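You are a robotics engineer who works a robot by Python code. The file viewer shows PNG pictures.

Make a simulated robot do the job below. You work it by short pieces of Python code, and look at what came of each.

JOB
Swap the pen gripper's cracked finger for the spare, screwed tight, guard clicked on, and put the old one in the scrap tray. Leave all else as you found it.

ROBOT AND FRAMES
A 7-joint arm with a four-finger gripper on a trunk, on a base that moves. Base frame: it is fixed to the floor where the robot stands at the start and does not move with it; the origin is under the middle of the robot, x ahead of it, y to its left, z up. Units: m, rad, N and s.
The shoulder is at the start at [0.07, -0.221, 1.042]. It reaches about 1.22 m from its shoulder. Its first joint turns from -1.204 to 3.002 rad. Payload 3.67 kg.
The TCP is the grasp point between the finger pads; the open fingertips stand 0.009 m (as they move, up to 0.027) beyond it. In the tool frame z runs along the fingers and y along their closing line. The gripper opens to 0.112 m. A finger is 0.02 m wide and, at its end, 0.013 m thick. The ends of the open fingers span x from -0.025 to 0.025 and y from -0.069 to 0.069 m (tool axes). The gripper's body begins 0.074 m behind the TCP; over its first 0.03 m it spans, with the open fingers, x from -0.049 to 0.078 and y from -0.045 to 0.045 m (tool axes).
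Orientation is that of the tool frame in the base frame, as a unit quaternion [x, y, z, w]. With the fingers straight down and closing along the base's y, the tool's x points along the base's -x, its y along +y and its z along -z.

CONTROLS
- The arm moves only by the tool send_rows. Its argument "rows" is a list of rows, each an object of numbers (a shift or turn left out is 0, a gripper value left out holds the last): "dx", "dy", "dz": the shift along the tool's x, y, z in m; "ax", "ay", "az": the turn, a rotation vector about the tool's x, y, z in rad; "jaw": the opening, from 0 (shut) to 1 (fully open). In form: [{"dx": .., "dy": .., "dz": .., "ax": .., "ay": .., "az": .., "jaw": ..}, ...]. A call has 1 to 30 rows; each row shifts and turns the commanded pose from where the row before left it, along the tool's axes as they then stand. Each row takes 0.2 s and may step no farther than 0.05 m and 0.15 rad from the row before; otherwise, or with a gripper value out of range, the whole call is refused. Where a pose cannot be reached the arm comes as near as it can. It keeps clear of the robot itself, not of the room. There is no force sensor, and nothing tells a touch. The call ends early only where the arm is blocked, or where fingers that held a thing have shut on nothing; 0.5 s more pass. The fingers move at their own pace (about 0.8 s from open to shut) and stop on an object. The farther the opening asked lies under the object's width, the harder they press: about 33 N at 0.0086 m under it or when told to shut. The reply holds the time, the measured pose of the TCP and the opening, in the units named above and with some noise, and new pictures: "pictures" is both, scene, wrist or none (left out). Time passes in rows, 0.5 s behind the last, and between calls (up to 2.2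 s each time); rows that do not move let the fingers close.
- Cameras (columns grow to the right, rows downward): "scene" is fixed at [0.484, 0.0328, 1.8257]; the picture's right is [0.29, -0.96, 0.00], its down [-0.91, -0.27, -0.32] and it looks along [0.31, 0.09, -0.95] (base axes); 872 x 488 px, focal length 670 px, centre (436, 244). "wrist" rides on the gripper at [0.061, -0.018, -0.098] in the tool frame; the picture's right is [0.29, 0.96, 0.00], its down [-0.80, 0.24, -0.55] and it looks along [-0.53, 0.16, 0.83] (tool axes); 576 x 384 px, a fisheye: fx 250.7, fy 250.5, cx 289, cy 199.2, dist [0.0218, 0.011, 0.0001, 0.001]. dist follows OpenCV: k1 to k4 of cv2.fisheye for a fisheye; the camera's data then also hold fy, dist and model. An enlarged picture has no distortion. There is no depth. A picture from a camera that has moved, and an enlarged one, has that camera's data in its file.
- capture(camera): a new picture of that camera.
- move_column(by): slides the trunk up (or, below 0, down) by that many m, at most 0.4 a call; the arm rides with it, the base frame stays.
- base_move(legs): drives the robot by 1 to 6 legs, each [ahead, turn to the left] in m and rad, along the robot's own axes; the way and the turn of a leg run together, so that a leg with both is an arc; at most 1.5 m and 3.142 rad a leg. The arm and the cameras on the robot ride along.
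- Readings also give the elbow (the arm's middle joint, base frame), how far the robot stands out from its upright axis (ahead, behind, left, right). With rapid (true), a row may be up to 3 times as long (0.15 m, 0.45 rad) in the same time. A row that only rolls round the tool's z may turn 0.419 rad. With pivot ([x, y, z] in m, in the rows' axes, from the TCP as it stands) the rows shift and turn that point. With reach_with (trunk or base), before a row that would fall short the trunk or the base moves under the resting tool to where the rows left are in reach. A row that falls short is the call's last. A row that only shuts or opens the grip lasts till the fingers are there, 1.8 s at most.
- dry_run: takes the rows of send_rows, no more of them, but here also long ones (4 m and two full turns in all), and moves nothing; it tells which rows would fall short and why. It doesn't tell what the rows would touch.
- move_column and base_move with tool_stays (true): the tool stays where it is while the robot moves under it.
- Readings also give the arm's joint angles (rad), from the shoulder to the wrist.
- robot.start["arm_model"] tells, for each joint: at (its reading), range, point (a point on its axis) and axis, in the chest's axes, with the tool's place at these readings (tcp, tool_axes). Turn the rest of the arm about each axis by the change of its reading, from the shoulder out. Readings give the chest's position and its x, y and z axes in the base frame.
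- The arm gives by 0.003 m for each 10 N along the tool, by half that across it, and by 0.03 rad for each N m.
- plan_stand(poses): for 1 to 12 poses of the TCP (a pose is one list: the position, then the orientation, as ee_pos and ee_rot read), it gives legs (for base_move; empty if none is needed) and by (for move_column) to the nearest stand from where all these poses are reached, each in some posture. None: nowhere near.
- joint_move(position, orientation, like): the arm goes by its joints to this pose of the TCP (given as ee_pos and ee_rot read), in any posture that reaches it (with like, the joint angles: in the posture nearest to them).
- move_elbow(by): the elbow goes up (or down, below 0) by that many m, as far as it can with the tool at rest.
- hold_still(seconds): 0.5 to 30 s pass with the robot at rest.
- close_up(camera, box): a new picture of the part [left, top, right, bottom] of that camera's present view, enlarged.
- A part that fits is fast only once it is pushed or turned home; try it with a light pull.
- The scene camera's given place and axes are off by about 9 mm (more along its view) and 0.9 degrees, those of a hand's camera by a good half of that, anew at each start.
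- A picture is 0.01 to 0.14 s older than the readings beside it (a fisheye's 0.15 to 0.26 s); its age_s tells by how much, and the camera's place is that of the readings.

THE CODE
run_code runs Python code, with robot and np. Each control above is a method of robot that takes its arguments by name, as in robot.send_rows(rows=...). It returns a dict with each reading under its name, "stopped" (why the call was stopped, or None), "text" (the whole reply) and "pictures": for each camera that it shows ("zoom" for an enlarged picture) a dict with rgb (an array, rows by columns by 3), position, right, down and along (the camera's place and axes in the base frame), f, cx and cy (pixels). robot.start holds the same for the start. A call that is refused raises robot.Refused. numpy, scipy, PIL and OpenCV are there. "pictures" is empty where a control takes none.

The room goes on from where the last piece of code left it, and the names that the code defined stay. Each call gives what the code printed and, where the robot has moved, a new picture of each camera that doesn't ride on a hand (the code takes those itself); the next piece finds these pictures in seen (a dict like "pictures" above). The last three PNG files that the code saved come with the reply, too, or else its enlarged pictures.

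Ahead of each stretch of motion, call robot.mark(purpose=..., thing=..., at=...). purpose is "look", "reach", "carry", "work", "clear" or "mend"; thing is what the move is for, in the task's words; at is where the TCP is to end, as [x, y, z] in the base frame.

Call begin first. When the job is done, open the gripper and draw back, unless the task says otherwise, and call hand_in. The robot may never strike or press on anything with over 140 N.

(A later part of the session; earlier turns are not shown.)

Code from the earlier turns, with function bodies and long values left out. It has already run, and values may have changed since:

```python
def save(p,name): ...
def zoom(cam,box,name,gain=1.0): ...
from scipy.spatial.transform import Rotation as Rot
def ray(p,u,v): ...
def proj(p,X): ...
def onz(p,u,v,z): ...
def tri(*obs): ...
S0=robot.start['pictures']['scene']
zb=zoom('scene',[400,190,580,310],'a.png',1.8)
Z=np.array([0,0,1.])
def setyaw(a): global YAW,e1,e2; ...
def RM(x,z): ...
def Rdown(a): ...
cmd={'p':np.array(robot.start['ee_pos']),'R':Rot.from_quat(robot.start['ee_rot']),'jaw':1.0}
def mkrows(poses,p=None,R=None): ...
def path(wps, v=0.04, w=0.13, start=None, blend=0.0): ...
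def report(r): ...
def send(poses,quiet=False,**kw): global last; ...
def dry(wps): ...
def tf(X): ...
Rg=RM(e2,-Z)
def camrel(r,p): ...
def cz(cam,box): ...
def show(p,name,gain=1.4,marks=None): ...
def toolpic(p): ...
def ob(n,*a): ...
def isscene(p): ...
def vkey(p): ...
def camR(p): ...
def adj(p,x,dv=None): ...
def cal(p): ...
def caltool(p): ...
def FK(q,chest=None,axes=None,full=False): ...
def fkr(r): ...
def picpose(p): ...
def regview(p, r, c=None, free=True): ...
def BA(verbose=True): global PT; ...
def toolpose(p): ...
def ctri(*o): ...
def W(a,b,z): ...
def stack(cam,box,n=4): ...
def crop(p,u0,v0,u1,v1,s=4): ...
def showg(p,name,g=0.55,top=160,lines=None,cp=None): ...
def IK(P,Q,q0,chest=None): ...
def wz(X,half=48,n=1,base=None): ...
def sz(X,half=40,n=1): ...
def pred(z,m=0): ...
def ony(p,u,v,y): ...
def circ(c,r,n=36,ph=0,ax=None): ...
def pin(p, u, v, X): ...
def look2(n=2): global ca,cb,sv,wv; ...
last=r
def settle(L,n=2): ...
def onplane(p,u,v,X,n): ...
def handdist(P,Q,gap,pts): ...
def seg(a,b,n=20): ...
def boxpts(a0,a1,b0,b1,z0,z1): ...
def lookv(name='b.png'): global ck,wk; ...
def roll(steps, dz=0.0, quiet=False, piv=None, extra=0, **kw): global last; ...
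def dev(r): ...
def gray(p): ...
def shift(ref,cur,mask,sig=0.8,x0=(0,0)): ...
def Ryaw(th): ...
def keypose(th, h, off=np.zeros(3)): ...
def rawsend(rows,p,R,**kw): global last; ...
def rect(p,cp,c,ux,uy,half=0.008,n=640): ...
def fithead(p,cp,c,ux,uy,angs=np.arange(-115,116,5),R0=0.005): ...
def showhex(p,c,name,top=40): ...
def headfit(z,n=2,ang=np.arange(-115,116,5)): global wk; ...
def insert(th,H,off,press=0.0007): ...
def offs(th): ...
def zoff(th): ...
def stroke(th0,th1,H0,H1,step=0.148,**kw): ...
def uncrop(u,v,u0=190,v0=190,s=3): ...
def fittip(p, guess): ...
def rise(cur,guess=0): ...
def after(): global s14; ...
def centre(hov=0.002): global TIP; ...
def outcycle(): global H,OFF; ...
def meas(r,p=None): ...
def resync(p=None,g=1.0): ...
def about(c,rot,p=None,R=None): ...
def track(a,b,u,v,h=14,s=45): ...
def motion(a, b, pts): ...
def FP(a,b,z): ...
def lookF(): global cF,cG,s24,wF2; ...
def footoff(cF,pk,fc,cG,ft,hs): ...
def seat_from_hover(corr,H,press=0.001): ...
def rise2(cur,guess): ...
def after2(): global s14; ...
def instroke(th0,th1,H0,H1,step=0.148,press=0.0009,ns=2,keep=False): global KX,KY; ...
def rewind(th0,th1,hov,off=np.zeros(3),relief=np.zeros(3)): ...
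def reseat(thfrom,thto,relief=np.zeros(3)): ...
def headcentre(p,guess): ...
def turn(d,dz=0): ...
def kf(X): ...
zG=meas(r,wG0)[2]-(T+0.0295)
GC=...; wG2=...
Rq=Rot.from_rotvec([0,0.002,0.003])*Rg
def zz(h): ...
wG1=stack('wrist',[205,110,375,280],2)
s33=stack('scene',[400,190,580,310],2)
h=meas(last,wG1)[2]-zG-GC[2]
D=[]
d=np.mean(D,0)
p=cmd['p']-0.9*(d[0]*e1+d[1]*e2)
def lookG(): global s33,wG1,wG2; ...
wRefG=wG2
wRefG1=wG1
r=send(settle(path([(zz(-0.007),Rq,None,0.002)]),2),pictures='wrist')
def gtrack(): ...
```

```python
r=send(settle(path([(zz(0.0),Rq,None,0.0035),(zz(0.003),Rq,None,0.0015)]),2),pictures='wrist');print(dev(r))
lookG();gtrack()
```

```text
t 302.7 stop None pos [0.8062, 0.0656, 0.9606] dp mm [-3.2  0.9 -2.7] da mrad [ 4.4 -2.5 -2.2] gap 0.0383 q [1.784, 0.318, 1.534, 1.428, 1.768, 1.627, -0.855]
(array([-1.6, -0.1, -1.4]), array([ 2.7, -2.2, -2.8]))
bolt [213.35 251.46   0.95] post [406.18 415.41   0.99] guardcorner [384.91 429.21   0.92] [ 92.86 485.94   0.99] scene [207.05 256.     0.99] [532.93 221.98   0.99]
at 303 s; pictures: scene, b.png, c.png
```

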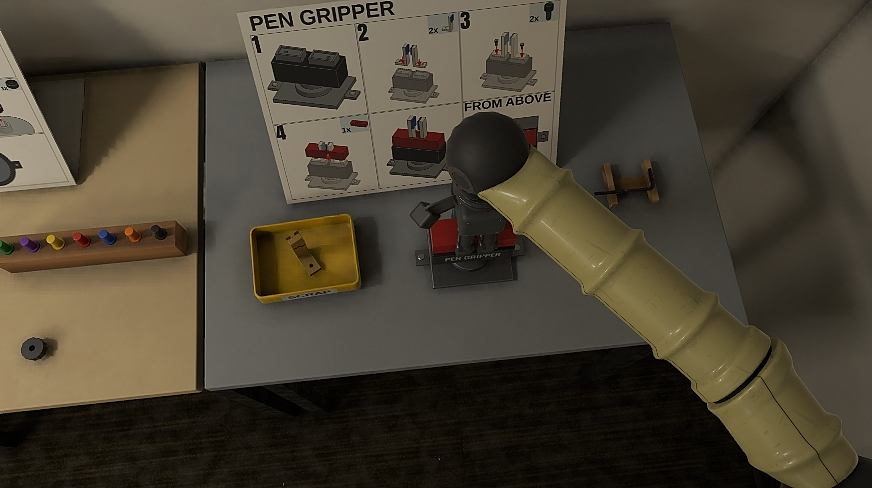

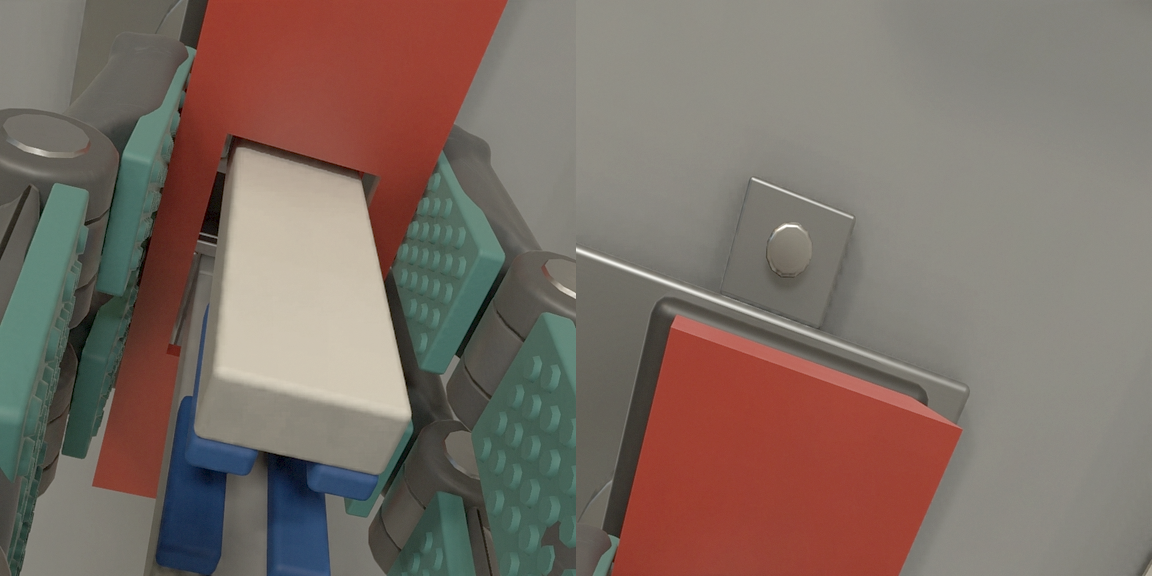

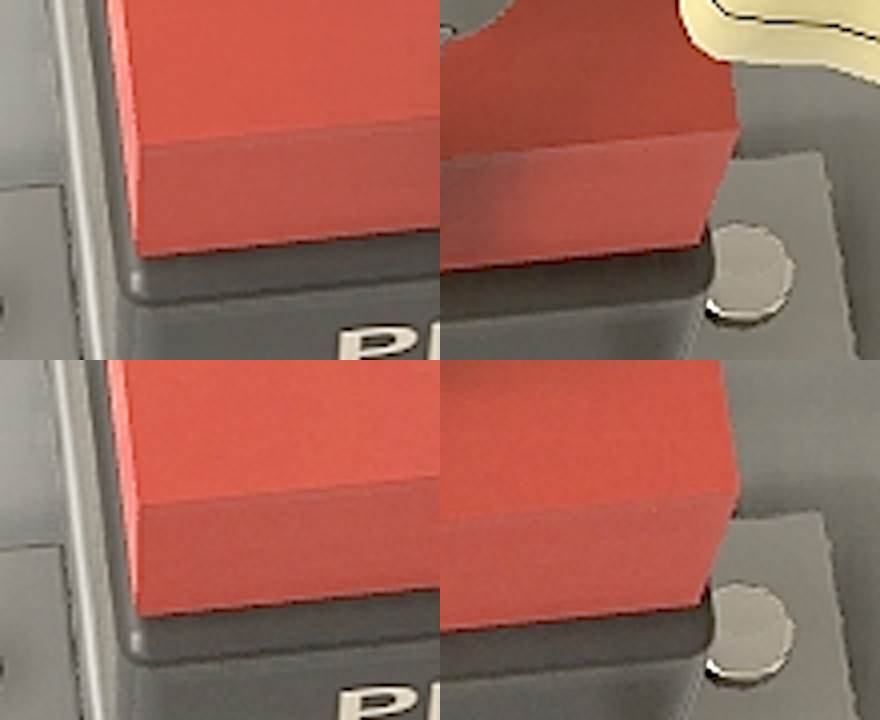

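```python
pEnd=W(-0.2,0.03,1.16)
robot.mark(purpose='clear',thing='guard',at=pEnd.tolist())
q0=zz(0.0)-0.001*e1
r=send([[q0,Rq,None],[q0,Rq,0.6]]+path([(q0+0.02*Z,Rq,None,0.02),(q0+0.095*Z,Rq,0.8,0.038),(W(-0.05,0.008,1.11),Rq,1.0),(pEnd,Rq,None)],v=0.045),pictures='both')
save(r['pictures']['wrist'],'c.png')
sE=stack('scene',[400,180,580,310],2);showg(sE,'a.png',0.6,160)
sE2=stack('scene',[235,200,385,310],1);showg(sE2,'b.png',0.7,160)
SE=r['pictures']['scene']
for n,(u,v) in dict(tray=(351,216),tray2=(257,300),sheet=(556,168),sheet2=(288,202),rest=(652,163),rack=(176,225)).items():print(n,np.round(np.array(track(S0,SE,u,v,8,6))-[u,v,0],2))
```

```text
t 305.6 stop None pos [0.6112, 0.0157, 1.1595] dp mm [-0.2 -0.1 -0.5] da mrad [ 2.2 -5.9 -3.3] gap 0.1122 q [2.073, 0.496, 1.642, 1.801, 2.077, 1.754, -0.599]
tray [ 0.03 -0.06  0.99]
tray2 [ 0.02 -0.03  1.  ]
sheet [-0.01 -0.03  1.  ]
sheet2 [ 0.02 -0.02  1.  ]
rest [-0.15  0.36  0.92]
rack [-0.01 -0.01  1.  ]
at 306 s; pictures: scene, c.png, a.png, b.png
```

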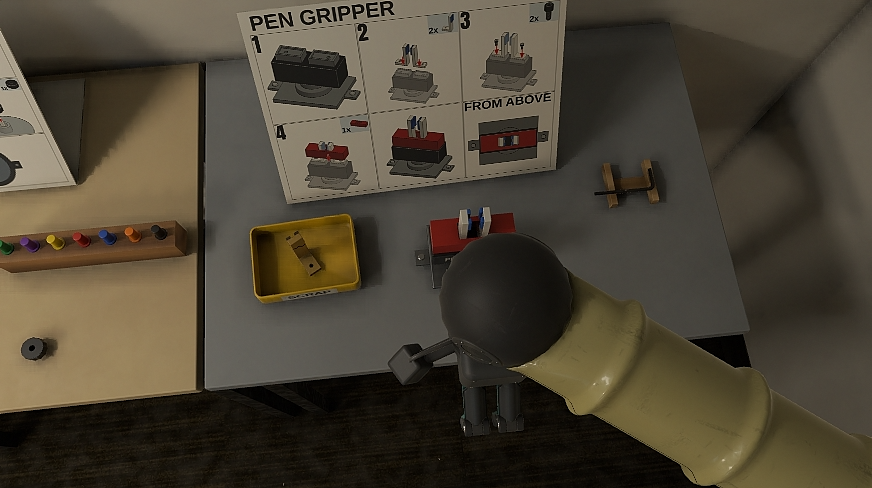

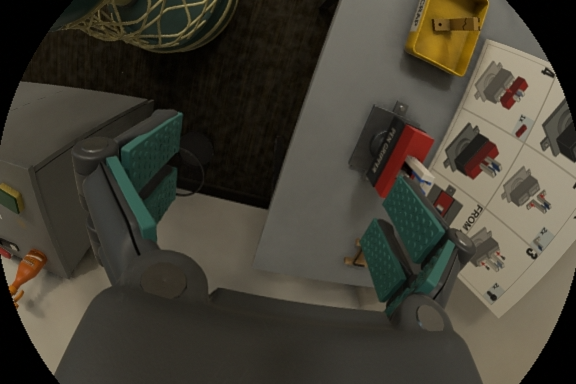

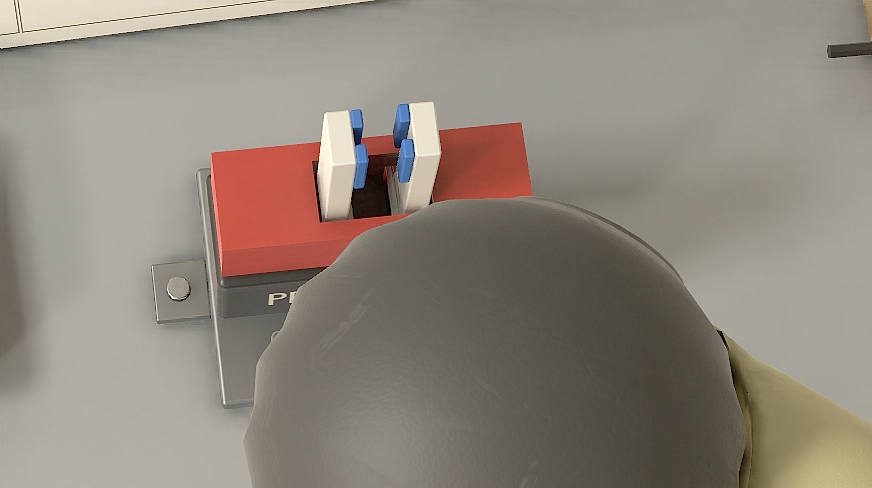

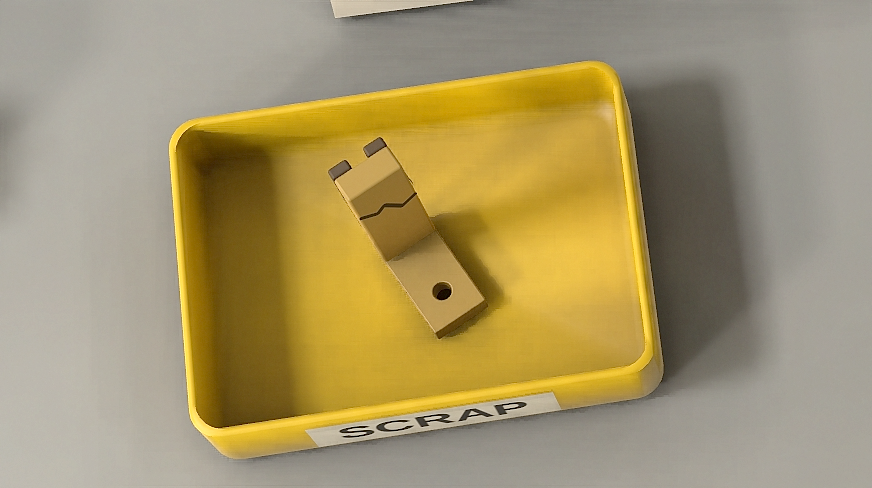

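Request:
hand_in()

```text
Handed in.
```

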